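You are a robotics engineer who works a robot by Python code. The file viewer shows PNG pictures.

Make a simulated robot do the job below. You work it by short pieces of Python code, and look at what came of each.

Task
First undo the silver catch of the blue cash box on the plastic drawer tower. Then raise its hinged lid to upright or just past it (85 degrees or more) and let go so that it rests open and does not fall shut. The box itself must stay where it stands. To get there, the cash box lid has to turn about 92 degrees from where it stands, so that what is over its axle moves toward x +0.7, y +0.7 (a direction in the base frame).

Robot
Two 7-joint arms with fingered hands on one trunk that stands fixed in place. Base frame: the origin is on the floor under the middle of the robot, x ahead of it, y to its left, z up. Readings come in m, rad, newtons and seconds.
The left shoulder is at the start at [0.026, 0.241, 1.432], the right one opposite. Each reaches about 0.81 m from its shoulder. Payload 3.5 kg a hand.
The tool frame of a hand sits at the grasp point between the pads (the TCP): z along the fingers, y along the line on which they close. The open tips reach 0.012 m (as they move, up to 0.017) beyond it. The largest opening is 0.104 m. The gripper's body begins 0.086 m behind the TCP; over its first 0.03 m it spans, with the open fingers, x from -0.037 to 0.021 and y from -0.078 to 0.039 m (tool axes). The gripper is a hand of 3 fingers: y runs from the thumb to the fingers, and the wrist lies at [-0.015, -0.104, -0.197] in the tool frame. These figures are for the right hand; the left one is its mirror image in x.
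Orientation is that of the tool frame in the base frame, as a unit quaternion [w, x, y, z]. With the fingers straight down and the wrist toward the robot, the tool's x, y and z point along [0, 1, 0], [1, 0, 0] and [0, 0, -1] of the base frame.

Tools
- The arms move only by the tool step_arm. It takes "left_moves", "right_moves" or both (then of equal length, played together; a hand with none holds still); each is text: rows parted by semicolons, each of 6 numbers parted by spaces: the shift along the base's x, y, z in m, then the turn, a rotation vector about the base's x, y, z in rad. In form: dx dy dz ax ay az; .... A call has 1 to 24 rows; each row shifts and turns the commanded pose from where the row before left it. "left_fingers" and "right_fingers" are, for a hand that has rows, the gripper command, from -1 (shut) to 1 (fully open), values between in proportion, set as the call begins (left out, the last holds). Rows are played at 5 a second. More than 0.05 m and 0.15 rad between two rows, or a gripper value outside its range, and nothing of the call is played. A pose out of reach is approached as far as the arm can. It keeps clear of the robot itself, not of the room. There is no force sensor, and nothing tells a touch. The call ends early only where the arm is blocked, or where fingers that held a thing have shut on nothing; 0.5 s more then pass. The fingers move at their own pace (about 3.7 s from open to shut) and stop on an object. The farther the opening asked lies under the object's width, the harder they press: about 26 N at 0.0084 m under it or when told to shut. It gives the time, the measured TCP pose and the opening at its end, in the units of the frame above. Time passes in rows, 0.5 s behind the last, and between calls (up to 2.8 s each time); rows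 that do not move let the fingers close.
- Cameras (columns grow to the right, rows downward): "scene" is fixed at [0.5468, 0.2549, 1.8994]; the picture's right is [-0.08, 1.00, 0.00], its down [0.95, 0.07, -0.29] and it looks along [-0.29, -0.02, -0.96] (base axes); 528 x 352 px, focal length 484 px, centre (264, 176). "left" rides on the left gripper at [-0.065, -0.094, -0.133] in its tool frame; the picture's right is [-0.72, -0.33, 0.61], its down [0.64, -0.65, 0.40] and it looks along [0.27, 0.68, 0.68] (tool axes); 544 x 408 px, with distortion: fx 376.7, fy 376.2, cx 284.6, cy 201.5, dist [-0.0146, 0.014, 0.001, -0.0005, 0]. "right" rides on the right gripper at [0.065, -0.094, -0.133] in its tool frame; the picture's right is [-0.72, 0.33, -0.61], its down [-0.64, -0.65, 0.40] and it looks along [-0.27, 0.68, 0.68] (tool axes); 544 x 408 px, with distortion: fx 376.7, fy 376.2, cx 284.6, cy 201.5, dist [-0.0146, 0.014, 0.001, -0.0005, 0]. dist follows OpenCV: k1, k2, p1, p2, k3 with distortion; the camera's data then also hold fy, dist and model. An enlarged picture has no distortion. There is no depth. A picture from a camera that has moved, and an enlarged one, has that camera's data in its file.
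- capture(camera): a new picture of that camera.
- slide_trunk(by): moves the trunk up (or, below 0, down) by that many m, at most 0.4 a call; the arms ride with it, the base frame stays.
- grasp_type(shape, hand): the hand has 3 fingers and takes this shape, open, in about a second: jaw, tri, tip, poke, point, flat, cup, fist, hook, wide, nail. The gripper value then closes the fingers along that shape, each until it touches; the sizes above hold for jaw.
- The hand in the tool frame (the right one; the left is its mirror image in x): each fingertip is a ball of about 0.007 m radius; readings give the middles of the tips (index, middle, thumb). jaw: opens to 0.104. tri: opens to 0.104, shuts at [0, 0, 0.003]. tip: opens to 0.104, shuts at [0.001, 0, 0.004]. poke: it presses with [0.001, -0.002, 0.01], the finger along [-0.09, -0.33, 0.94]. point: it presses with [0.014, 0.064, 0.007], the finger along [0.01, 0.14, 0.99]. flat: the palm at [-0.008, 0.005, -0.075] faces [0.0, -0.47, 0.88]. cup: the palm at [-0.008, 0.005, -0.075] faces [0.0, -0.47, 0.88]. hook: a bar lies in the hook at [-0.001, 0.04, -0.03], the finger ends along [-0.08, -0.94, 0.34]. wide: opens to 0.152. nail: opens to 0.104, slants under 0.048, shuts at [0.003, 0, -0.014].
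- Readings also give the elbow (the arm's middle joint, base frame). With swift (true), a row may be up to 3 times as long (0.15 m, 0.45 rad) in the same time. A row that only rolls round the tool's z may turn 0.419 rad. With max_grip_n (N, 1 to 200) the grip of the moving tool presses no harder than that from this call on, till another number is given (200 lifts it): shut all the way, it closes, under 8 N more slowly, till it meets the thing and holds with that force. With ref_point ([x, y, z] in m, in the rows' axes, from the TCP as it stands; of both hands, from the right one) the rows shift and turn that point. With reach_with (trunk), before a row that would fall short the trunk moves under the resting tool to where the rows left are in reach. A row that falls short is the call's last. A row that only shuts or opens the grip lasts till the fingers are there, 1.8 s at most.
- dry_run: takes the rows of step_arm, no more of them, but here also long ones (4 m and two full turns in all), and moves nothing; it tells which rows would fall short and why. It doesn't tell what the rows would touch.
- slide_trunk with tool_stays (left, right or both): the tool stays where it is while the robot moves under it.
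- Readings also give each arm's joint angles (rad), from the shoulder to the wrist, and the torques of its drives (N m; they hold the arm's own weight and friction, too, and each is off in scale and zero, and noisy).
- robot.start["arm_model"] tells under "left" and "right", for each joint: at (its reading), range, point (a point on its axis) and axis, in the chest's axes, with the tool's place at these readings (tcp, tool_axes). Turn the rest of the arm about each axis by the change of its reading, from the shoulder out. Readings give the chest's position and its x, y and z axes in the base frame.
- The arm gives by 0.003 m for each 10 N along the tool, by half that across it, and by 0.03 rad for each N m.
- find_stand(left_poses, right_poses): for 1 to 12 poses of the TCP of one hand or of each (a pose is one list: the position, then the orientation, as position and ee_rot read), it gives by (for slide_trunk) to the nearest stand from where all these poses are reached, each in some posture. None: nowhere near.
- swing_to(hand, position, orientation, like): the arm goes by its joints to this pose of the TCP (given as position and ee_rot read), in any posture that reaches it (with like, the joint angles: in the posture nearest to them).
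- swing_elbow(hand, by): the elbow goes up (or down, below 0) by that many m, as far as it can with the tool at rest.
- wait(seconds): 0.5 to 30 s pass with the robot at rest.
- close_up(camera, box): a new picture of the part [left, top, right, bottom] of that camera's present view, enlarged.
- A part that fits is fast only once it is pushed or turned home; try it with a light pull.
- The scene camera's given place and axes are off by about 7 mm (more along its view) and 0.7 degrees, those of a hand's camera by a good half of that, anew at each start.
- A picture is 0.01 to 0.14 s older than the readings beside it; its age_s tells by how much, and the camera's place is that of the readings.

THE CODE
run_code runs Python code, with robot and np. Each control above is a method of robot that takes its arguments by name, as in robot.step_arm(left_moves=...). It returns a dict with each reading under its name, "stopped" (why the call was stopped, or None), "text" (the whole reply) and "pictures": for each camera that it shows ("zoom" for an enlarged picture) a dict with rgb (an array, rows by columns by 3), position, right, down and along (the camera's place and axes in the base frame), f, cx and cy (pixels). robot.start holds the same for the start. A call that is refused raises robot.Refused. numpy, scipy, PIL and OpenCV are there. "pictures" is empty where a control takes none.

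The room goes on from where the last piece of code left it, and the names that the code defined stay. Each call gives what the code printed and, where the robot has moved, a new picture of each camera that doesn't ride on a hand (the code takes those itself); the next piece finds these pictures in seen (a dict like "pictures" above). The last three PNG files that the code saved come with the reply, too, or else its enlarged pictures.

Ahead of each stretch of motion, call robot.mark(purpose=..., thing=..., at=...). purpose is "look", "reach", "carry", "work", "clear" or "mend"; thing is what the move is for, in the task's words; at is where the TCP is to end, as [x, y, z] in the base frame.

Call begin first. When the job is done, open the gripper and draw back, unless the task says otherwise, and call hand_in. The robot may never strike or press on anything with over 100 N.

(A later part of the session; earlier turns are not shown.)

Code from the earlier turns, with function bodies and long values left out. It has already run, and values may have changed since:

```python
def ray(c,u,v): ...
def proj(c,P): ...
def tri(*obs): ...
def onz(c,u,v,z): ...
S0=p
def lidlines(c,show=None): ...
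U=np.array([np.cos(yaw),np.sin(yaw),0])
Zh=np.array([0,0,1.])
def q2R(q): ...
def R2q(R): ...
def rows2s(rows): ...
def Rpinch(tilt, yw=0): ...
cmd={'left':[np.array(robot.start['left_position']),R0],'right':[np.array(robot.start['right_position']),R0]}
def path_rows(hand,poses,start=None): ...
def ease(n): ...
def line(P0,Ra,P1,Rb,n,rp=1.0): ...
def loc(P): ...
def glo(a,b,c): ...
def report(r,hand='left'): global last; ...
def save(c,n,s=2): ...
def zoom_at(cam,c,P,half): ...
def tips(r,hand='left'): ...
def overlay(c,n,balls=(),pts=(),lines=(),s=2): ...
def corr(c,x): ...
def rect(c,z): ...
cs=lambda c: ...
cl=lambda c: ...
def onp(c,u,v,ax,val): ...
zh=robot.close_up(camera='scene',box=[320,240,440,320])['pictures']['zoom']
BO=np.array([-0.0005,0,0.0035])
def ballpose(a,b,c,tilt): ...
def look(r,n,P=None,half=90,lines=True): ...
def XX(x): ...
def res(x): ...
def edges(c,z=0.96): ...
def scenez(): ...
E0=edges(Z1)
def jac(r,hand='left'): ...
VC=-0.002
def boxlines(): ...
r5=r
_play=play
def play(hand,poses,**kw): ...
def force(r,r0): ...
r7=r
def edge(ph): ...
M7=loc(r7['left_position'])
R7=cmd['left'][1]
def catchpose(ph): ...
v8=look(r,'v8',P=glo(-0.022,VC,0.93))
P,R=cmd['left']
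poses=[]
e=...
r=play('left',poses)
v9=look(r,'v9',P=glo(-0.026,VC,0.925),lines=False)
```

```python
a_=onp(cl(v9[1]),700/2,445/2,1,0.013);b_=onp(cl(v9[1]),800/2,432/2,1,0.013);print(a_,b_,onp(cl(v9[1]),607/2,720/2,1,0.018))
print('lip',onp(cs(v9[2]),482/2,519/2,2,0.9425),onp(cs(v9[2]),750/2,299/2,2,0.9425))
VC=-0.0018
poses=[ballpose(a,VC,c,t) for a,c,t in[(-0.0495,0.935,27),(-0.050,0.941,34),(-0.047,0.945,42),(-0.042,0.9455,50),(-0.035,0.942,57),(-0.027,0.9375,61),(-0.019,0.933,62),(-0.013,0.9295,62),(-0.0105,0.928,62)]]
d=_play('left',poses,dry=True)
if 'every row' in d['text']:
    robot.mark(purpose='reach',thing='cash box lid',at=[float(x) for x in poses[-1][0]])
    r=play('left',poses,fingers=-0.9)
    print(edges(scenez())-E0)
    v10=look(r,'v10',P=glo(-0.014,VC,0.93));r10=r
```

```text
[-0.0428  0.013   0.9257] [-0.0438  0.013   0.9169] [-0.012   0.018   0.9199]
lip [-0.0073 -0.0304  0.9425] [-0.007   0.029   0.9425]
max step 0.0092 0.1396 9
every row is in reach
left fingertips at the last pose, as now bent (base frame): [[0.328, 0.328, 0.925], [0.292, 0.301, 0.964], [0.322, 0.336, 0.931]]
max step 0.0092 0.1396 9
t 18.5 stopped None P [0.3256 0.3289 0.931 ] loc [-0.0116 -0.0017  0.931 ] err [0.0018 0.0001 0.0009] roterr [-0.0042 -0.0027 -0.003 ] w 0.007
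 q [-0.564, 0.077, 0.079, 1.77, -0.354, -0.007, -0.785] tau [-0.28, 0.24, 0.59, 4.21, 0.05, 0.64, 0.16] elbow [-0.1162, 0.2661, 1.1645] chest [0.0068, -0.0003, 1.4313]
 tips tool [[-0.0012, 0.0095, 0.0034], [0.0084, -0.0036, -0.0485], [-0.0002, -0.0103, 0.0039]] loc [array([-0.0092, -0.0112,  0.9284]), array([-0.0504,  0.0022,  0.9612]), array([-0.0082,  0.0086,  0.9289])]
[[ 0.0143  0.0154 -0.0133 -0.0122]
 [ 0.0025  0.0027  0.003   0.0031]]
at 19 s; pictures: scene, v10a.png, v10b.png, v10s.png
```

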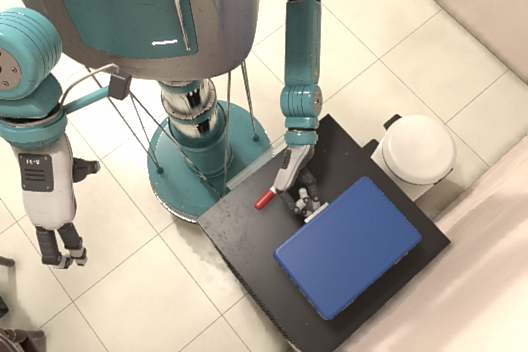

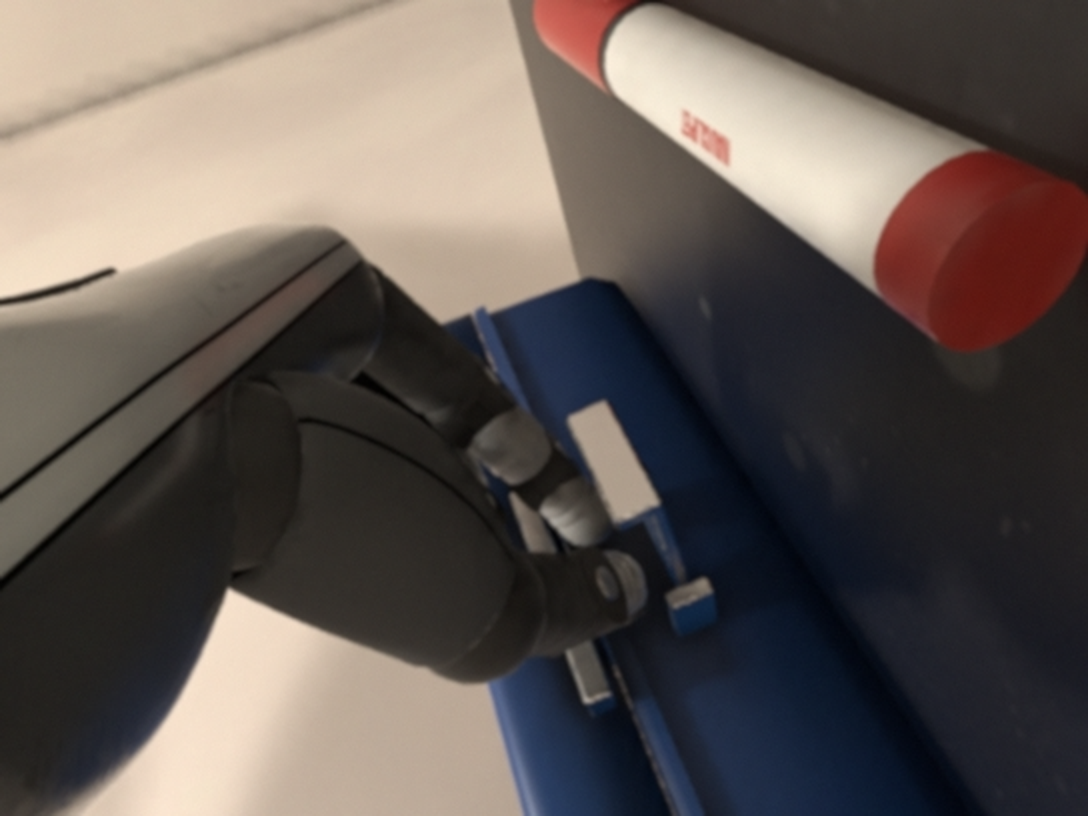

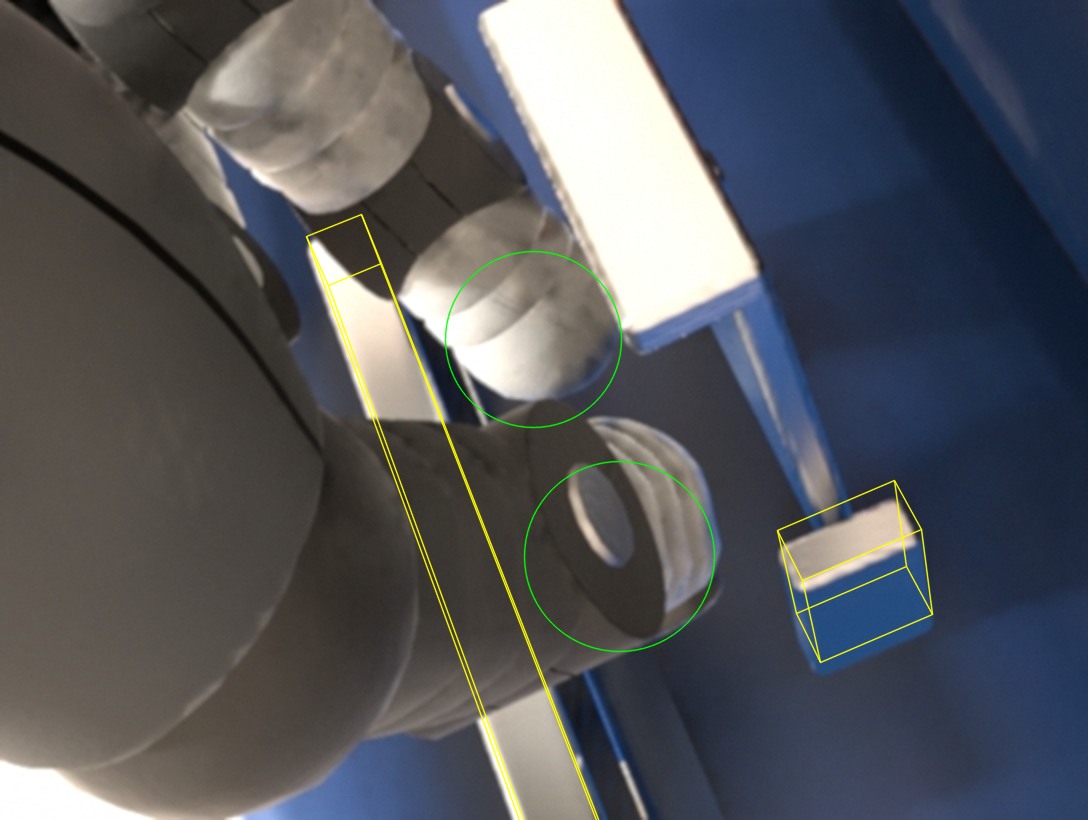

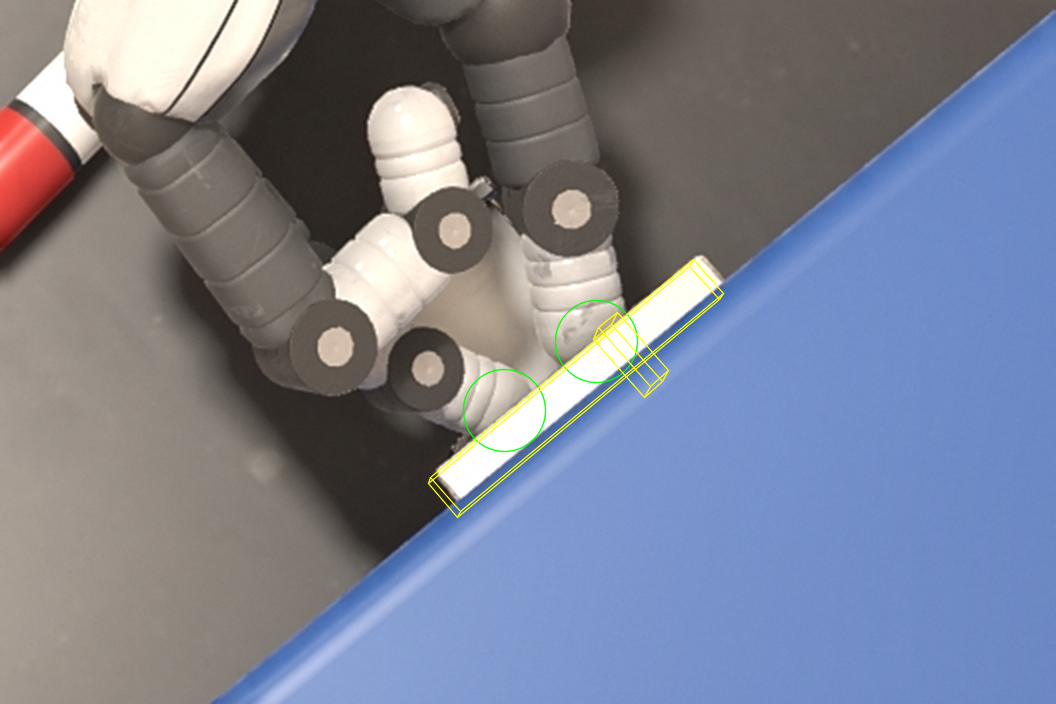

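```python
HU,HZ,RL=0.167,0.9375,0.174
def lidpose(th,s,tilt,du=0):
    t=np.radians(th);R=Rpinch(tilt)
    E=glo(HU-RL*np.cos(t)+du,VC,HZ+RL*np.sin(t))
    g=np.radians(th-(90-tilt))
    ball=E+R.apply([-(0.0075+0.009*max(0,np.sin(g))),0,s])
    return ball-R.apply(BO),R
poses=[lidpose(0.7,0.004,62,-0.0015),lidpose(2.5,0.004,62,-0.001),lidpose(5,0.005,62,-0.0005),lidpose(8,0.008,62),lidpose(11.5,0.011,62),lidpose(15,0.012,62)]
for P,R in poses:print(loc(P+R.apply(BO)))
robot.mark(purpose='work',thing='cash box lid',at=[float(x) for x in poses[-1][0]])
r=play('left',poses)
v11=look(r,'v11',P=glo(0,VC,0.97),half=130,lines=False);r11=r
print(force(r,r10))
```

```text
[-0.0085 -0.0018  0.9311]
[-0.0078 -0.0018  0.9366]
[-0.0059 -0.0018  0.9437]
[-0.0018 -0.0018  0.9513]
[ 0.0027 -0.0018  0.9604]
[ 0.006  -0.0018  0.9703]
max step 0.0104 0.0 6
t 20.2 stopped None P [0.3372 0.3384 0.9725] loc [ 0.0033 -0.0031  0.9725] err [ 0.0002 -0.0013  0.0001] roterr [-0.0036 -0.0024 -0.0005] w 0.0043
 q [-0.59, 0.175, 0.054, 1.932, -0.304, -0.161, -0.747] tau [0.55, 0.69, 2.22, 5.15, -0.33, 1.1, -0.01] elbow [-0.1201, 0.2951, 1.1735] chest [0.0068, -0.0003, 1.4313]
 tips tool [[-0.0012, 0.0095, 0.0034], [0.0084, -0.0036, -0.0485], [-0.0004, -0.0097, 0.0026]] loc [array([ 0.0058, -0.0126,  0.9699]), array([-0.0355,  0.0006,  1.0027]), array([0.0054, 0.0066, 0.9709])]
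[1.0974 2.0459 4.0985]
at 20 s; pictures: scene, v11a.png, v11b.png, v11s.png
```

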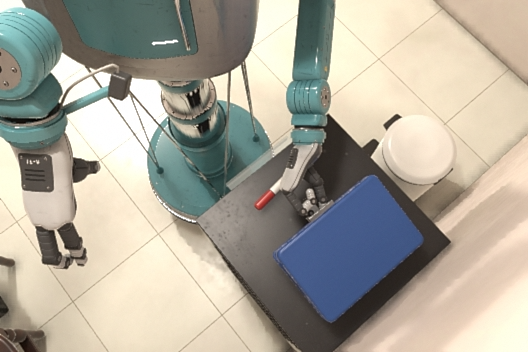

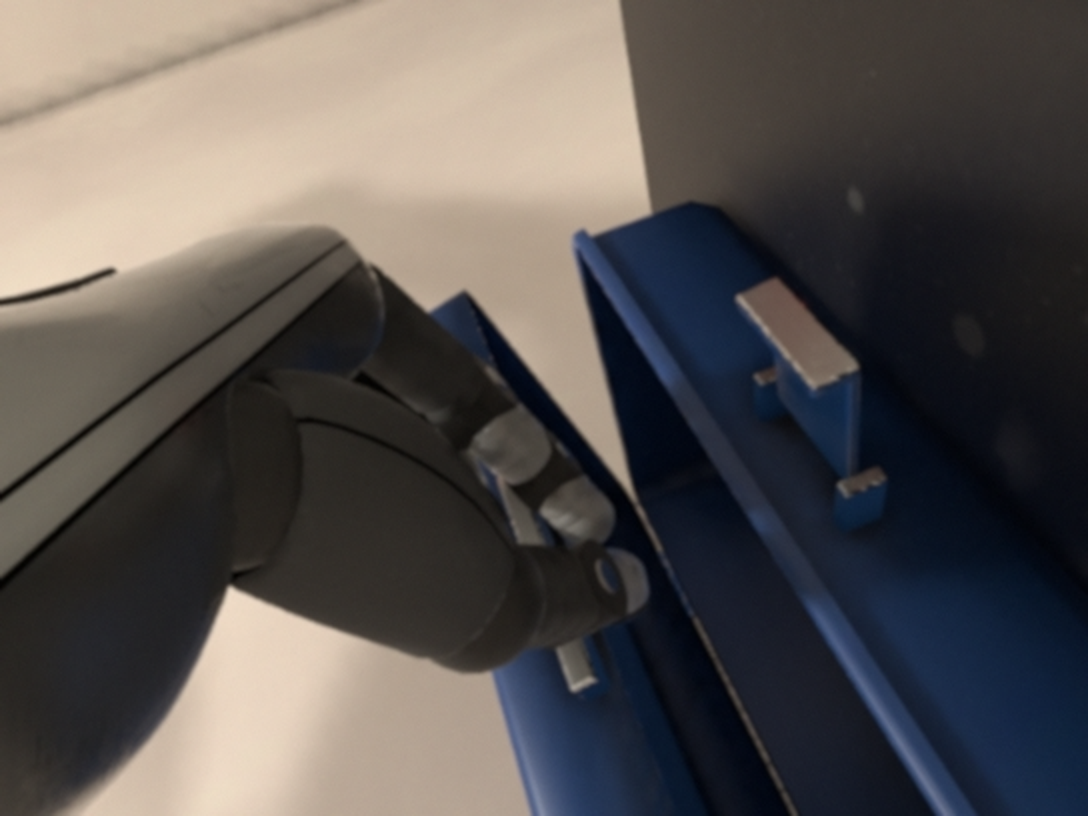

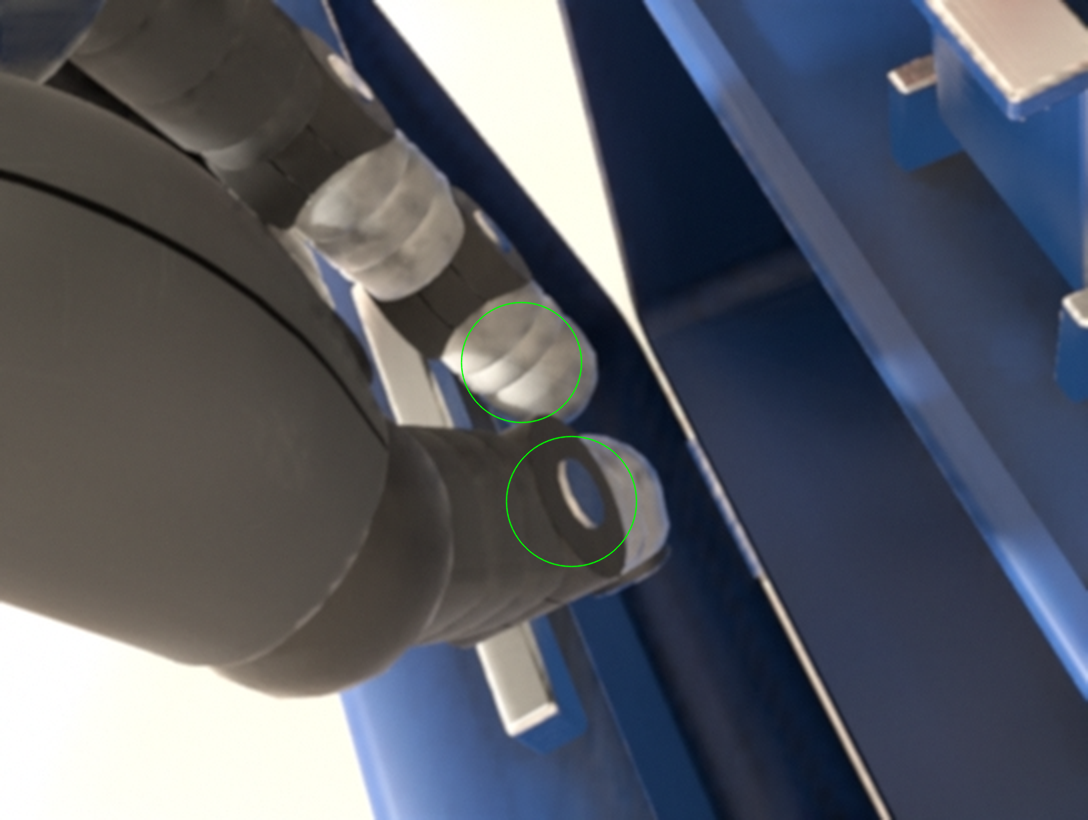

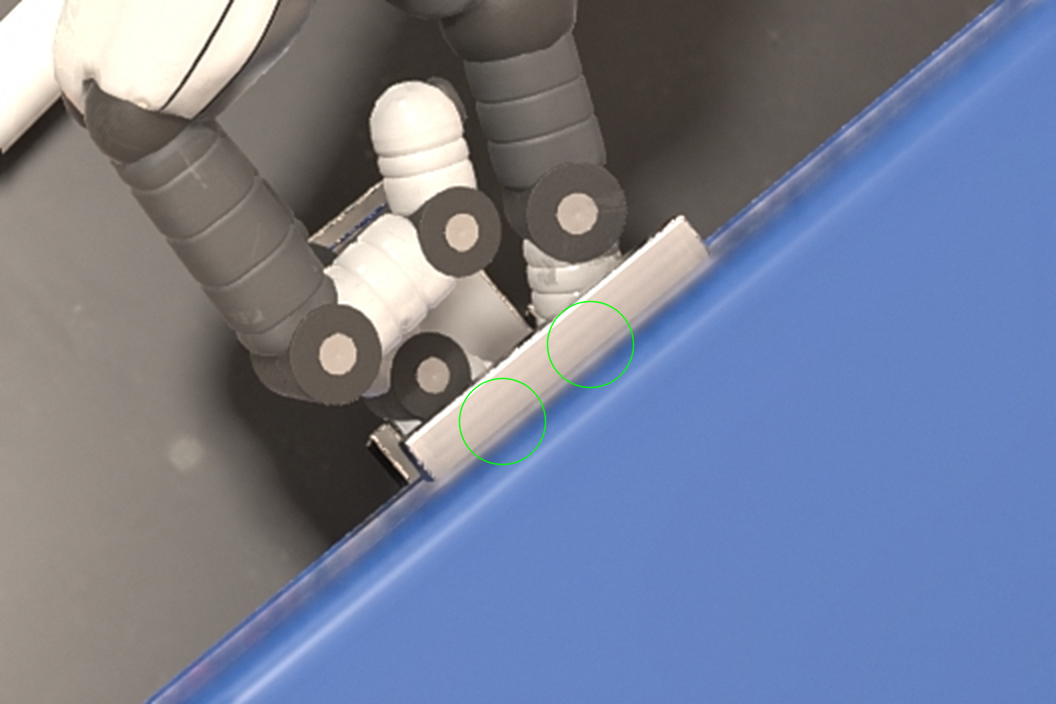

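```python
P,e=tri((cl(v11[1]),510/2,737/2),(cs(v11[2]),680/2,215/2));print('lip top front',loc(P),e)
print('lip bot front',onp(cl(v11[1]),557/2,712/2,1,0.0285),'top',onp(cl(v11[1]),510/2,737/2,1,0.0285))
for uv in[(186,620),(305,512),(645,205),(758,101)]:print('hinge scene',onp(cs(zh),uv[0]/2,uv[1]/2,2,0.937))
for uv in[(690,440),(757,575),(885,815)]:print('slit',onp(cl(v11[1]),uv[0]/2,uv[1]/2,0,0.166))
for uv in[(580,630),(650,800)]:print('lid rim',onp(cl(v11[1]),uv[0]/2,uv[1]/2,0,0.007))
for uv in[(630,620),(720,815)]:print('lid inner',onp(cl(v11[1]),uv[0]/2,uv[1]/2,0,0.007),onp(cl(v11[1]),uv[0]/2,uv[1]/2,0,0.012))
for uv in[(700,80),(1085,700)]:print('body rim',onp(cl(v11[1]),uv[0]/2,uv[1]/2,0,0.002))
ths=[19,25,32,39,46,53,60,66,70]
poses=[lidpose(th,0.013,np.interp(th,[15,92],[62,35])) for th in ths]
d=_play('left',poses+[lidpose(th,0.013,np.interp(th,[15,92],[62,35])) for th in(76,82,88,94)],dry=True)
```

```text
lip top front [0.0003 0.0292 0.9849] [0.0007, 0.0007]
lip bot front [0.0025 0.0285 0.9802] top [0.0035 0.0285 0.9852]
hinge scene [ 0.1681 -0.0898  0.937 ]
hinge scene [ 0.1678 -0.0545  0.937 ]
hinge scene [0.1672 0.0488 0.937 ]
hinge scene [0.1667 0.0844 0.937 ]
slit [ 0.166  -0.0883  0.9344]
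slit [ 0.166  -0.0529  0.9347]
slit [ 0.166  -0.0001  0.9337]
lid rim [0.007  0.0196 0.9752]
lid rim [0.007  0.0379 0.9751]
lid inner [0.007  0.0208 0.9701] [0.012  0.0184 0.9699]
lid inner [0.007  0.0416 0.9697] [0.012  0.0399 0.9694]
body rim [ 0.002  -0.0397  0.935 ]
body rim [0.002  0.0469 0.9359]
max step 0.0209 0.0428 13
every row is in reach
left fingertips at the last pose, as now bent (base frame): [[0.467, 0.454, 1.092], [0.442, 0.449, 1.141], [0.453, 0.468, 1.094]]
at 20 s; pictures: scene
```

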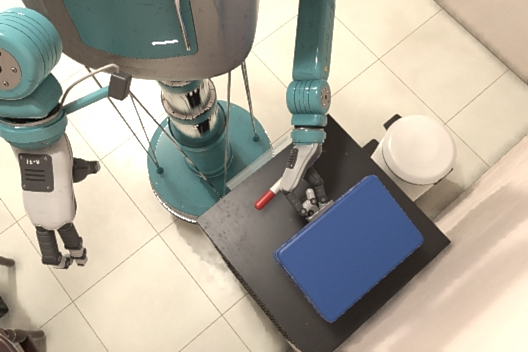

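```python
HU,HZ,RL=0.1675,0.935,0.1745
tl=lambda th:np.interp(th,[15,92],[62,35])
ths=[19,24,30,37,44,51,57,63,68,72,75.5,79,82,85,87.5,89.5]
poses=[lidpose(th,0.0135,tl(th)) for th in ths]
robot.mark(purpose='work',thing='cash box lid',at=[float(x) for x in poses[-1][0]])
r=play('left',poses)
v12=look(r,'v12',P=glo(0.17,VC,1.09),half=180,lines=False);r12=r
s12=robot.close_up(camera='scene',box=[250,170,490,352])['pictures']['zoom'];save(s12,'v12s')
```

```text
max step 0.0207 0.0428 16
t 23.6 stopped None P [0.4492 0.4522 1.0947] loc [ 0.163  -0.001   1.0947] err [0.001  0.0008 0.0005] roterr [-0.0004 -0.0031  0.0042] w 0.0063
 q [-0.162, 1.054, 0.009, 1.885, 0.867, -0.7, -0.66] tau [5.53, 8.97, 5.73, 2.13, -0.04, 0.68, 0.1] elbow [0.0263, 0.503, 1.2827] chest [0.0069, -0.0001, 1.4316]
 tips tool [[-0.0012, 0.0095, 0.0034], [0.0084, -0.0036, -0.0485], [-0.0004, -0.0097, 0.0026]] loc [array([ 0.1641, -0.0105,  1.0913]), array([0.1413, 0.0026, 1.1389]), array([0.1641, 0.0087, 1.0923])]
at 24 s; pictures: scene, v12a.png, v12b.png, v12s.png
```

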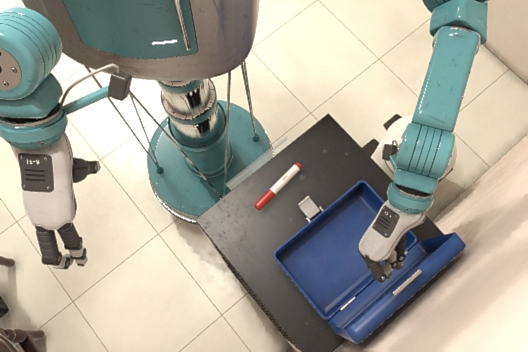

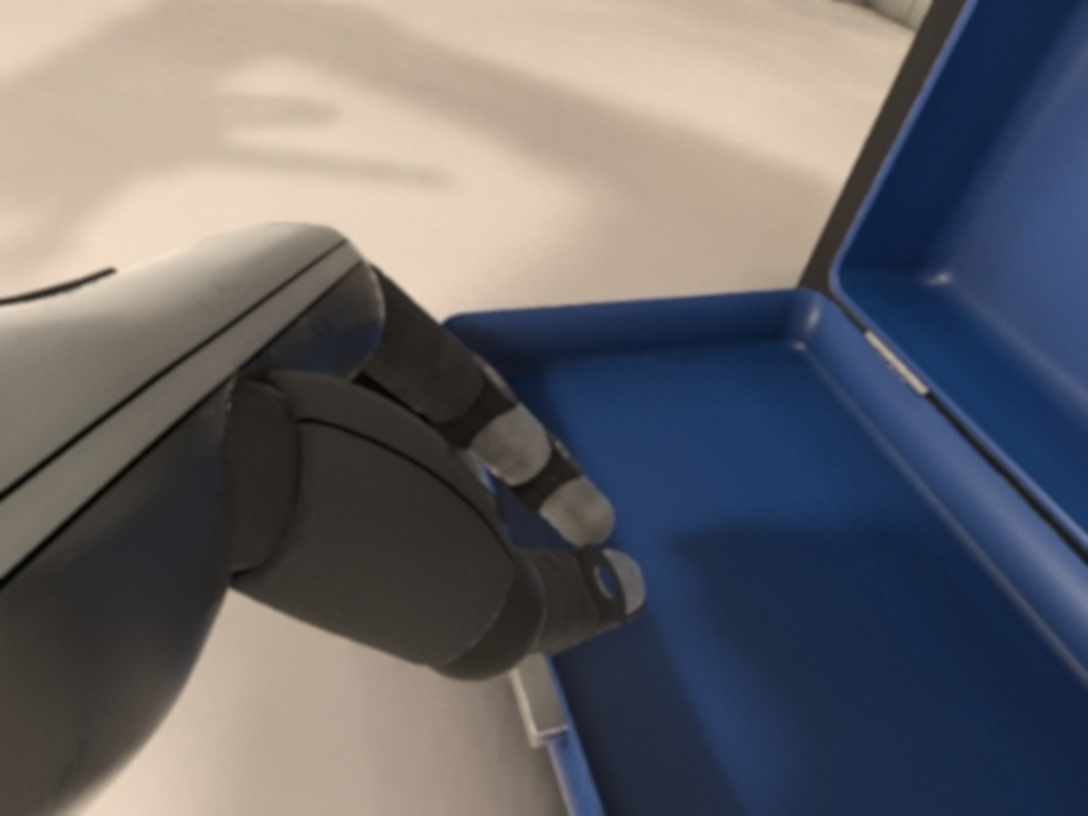

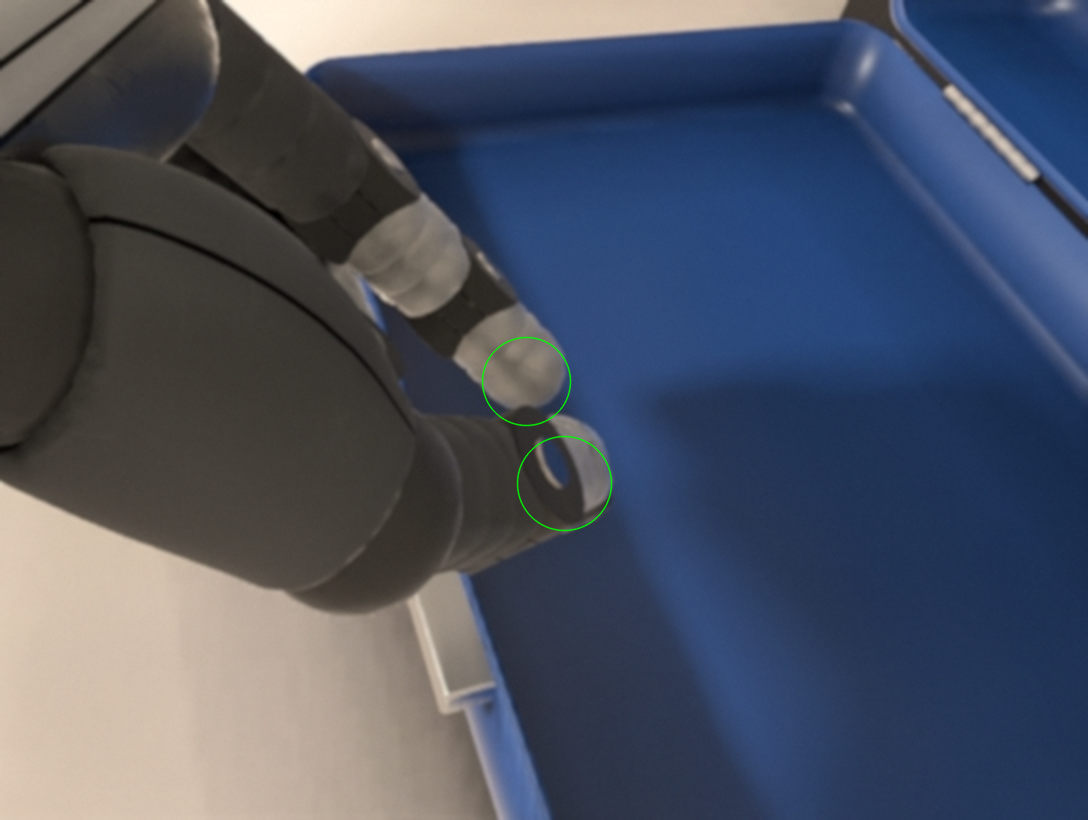

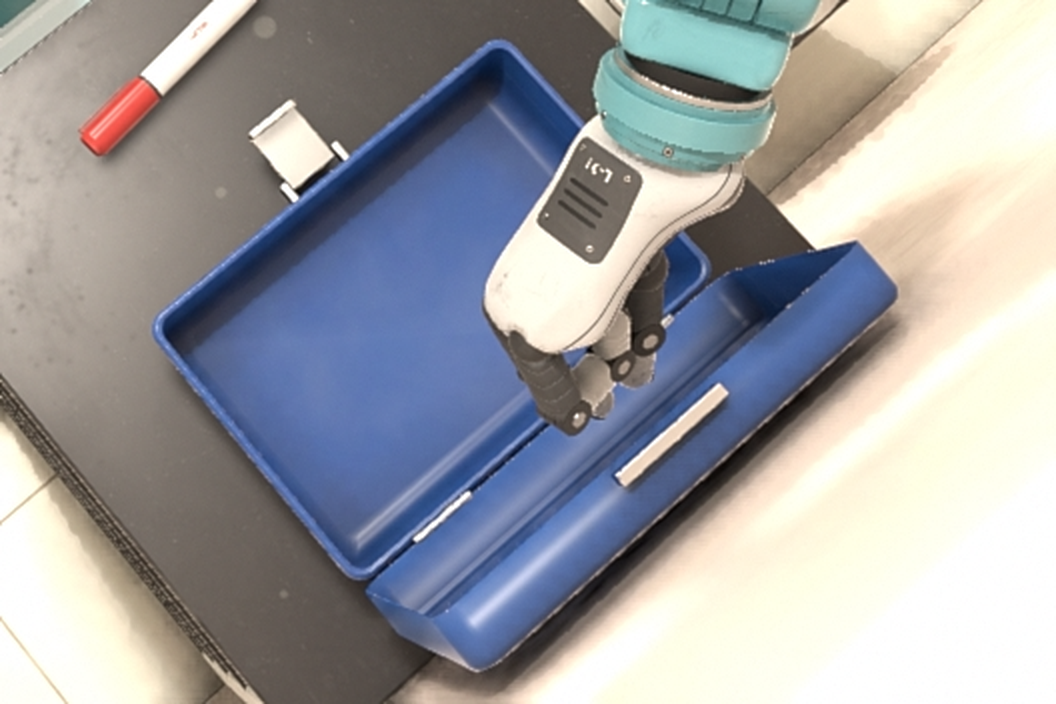

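```python
P,e=tri((cl(v12[1]),449/2,696/2),(cs(s12),720/2,383/2));L=loc(P)
print(L,e,'angle',np.degrees(np.arctan2(L[2]-HZ,HU-L[0]))-0.8,'radius',np.hypot(L[2]-HZ,HU-L[0]))
Pe=glo(0.07,VC,1.17)
poses=line(*cmd['left'],Pe,Rpinch(25),9)
d=_play('left',poses,dry=True)
if 'every row' in d['text']:
    robot.mark(purpose='clear',thing='cash box lid',at=[float(x) for x in Pe])
    r=play('left',poses,fingers=1)
    s13=robot.close_up(camera='scene',box=[250,170,490,352])['pictures']['zoom']
    rim=[glo(-0.0016,-0.1276,0.935),glo(-0.0016,0.1195,0.935),glo(0.1633,0.1195,0.935),glo(0.1633,-0.1276,0.935)]
    overlay(cs(s13),'s13',pts=[P,onz(cs(S0),772/3,620/3,0.89)],lines=[(rim[i],rim[(i+1)%4]) for i in range(4)])
    l13=robot.capture(camera='left')['pictures']['left'];overlay(cl(l13),'l13',pts=[P])
    print('bracket now',onp(cs(s13),338/2,141/2,2,0.9179),'at start [-0.0132 0.0152]')
```

```text
[0.1859 0.0265 1.1113] [0.0004, 0.0004] angle 95.16244103478012 radius 0.17723429483029085
max step 0.0165 0.0263 9
every row is in reach
left fingertips at the last pose, as now bent (base frame): [[0.392, 0.38, 1.166], [0.373, 0.381, 1.217], [0.379, 0.395, 1.167]]
max step 0.0165 0.0263 9
t 25.8 stopped None P [0.3843 0.3858 1.17  ] loc [ 0.0701 -0.0025  1.17  ] err [ 0.0001 -0.0007  0.    ] roterr [-0.005  -0.0017  0.0022] w 0.0983
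 q [-0.384, 1.143, 0.347, 2.255, 1.037, -1.004, -0.407] tau [4.74, 7.9, 5.39, 1.21, -0.02, 0.6, 0.12] elbow [0.0053, 0.5215, 1.3158] chest [0.0067, -0.0004, 1.4316]
 tips tool [[0.0, 0.0585, 0.0022], [0.0084, -0.0036, -0.0485], [-0.0001, -0.0589, 0.0023]] loc [array([ 0.0712, -0.0611,  1.1683]), array([0.0574, 0.0013, 1.2175]), array([0.0709, 0.0563, 1.1676])]
bracket now [-0.0106  0.0197  0.9179] at start [-0.0132 0.0152]
at 26 s; pictures: scene, s13.png, l13.png
```

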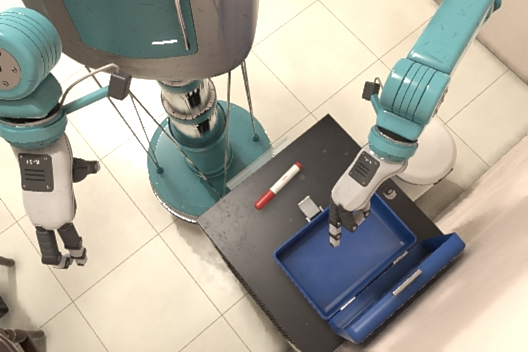

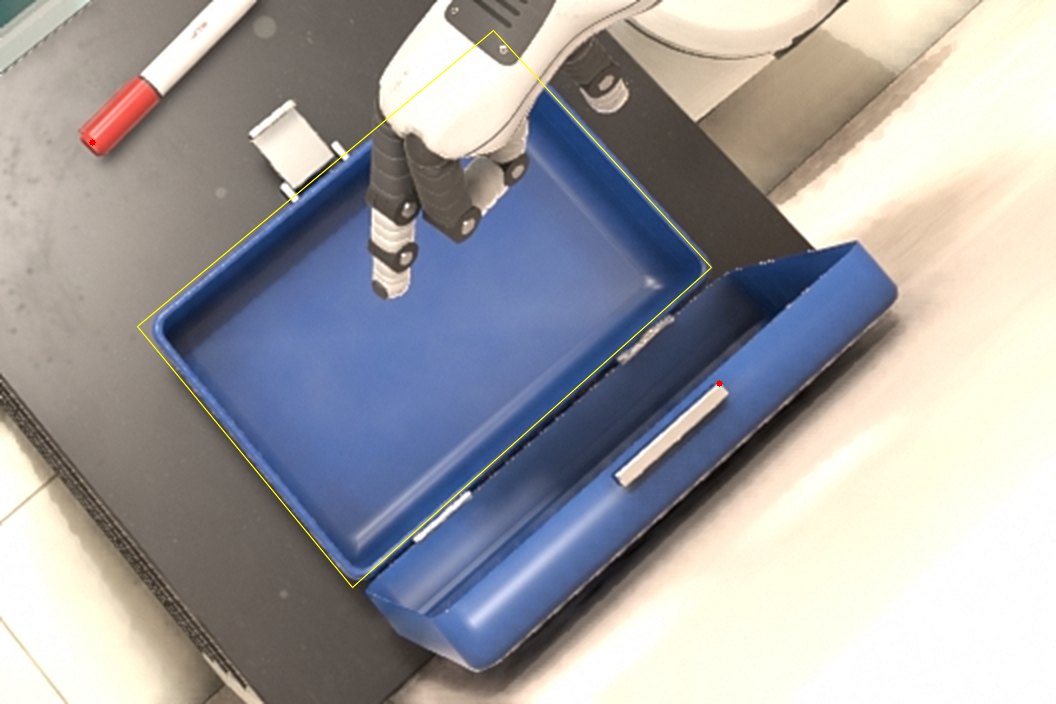

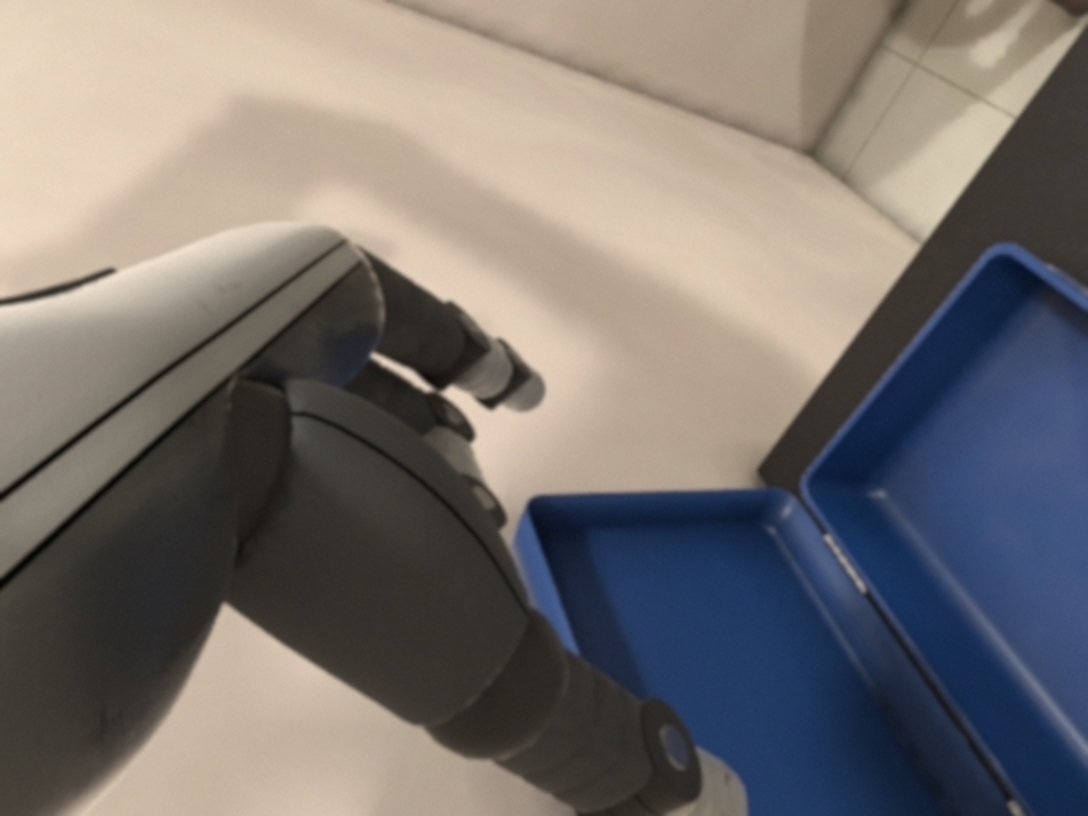

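Request:
hand_in()

```text
Handed in.
```

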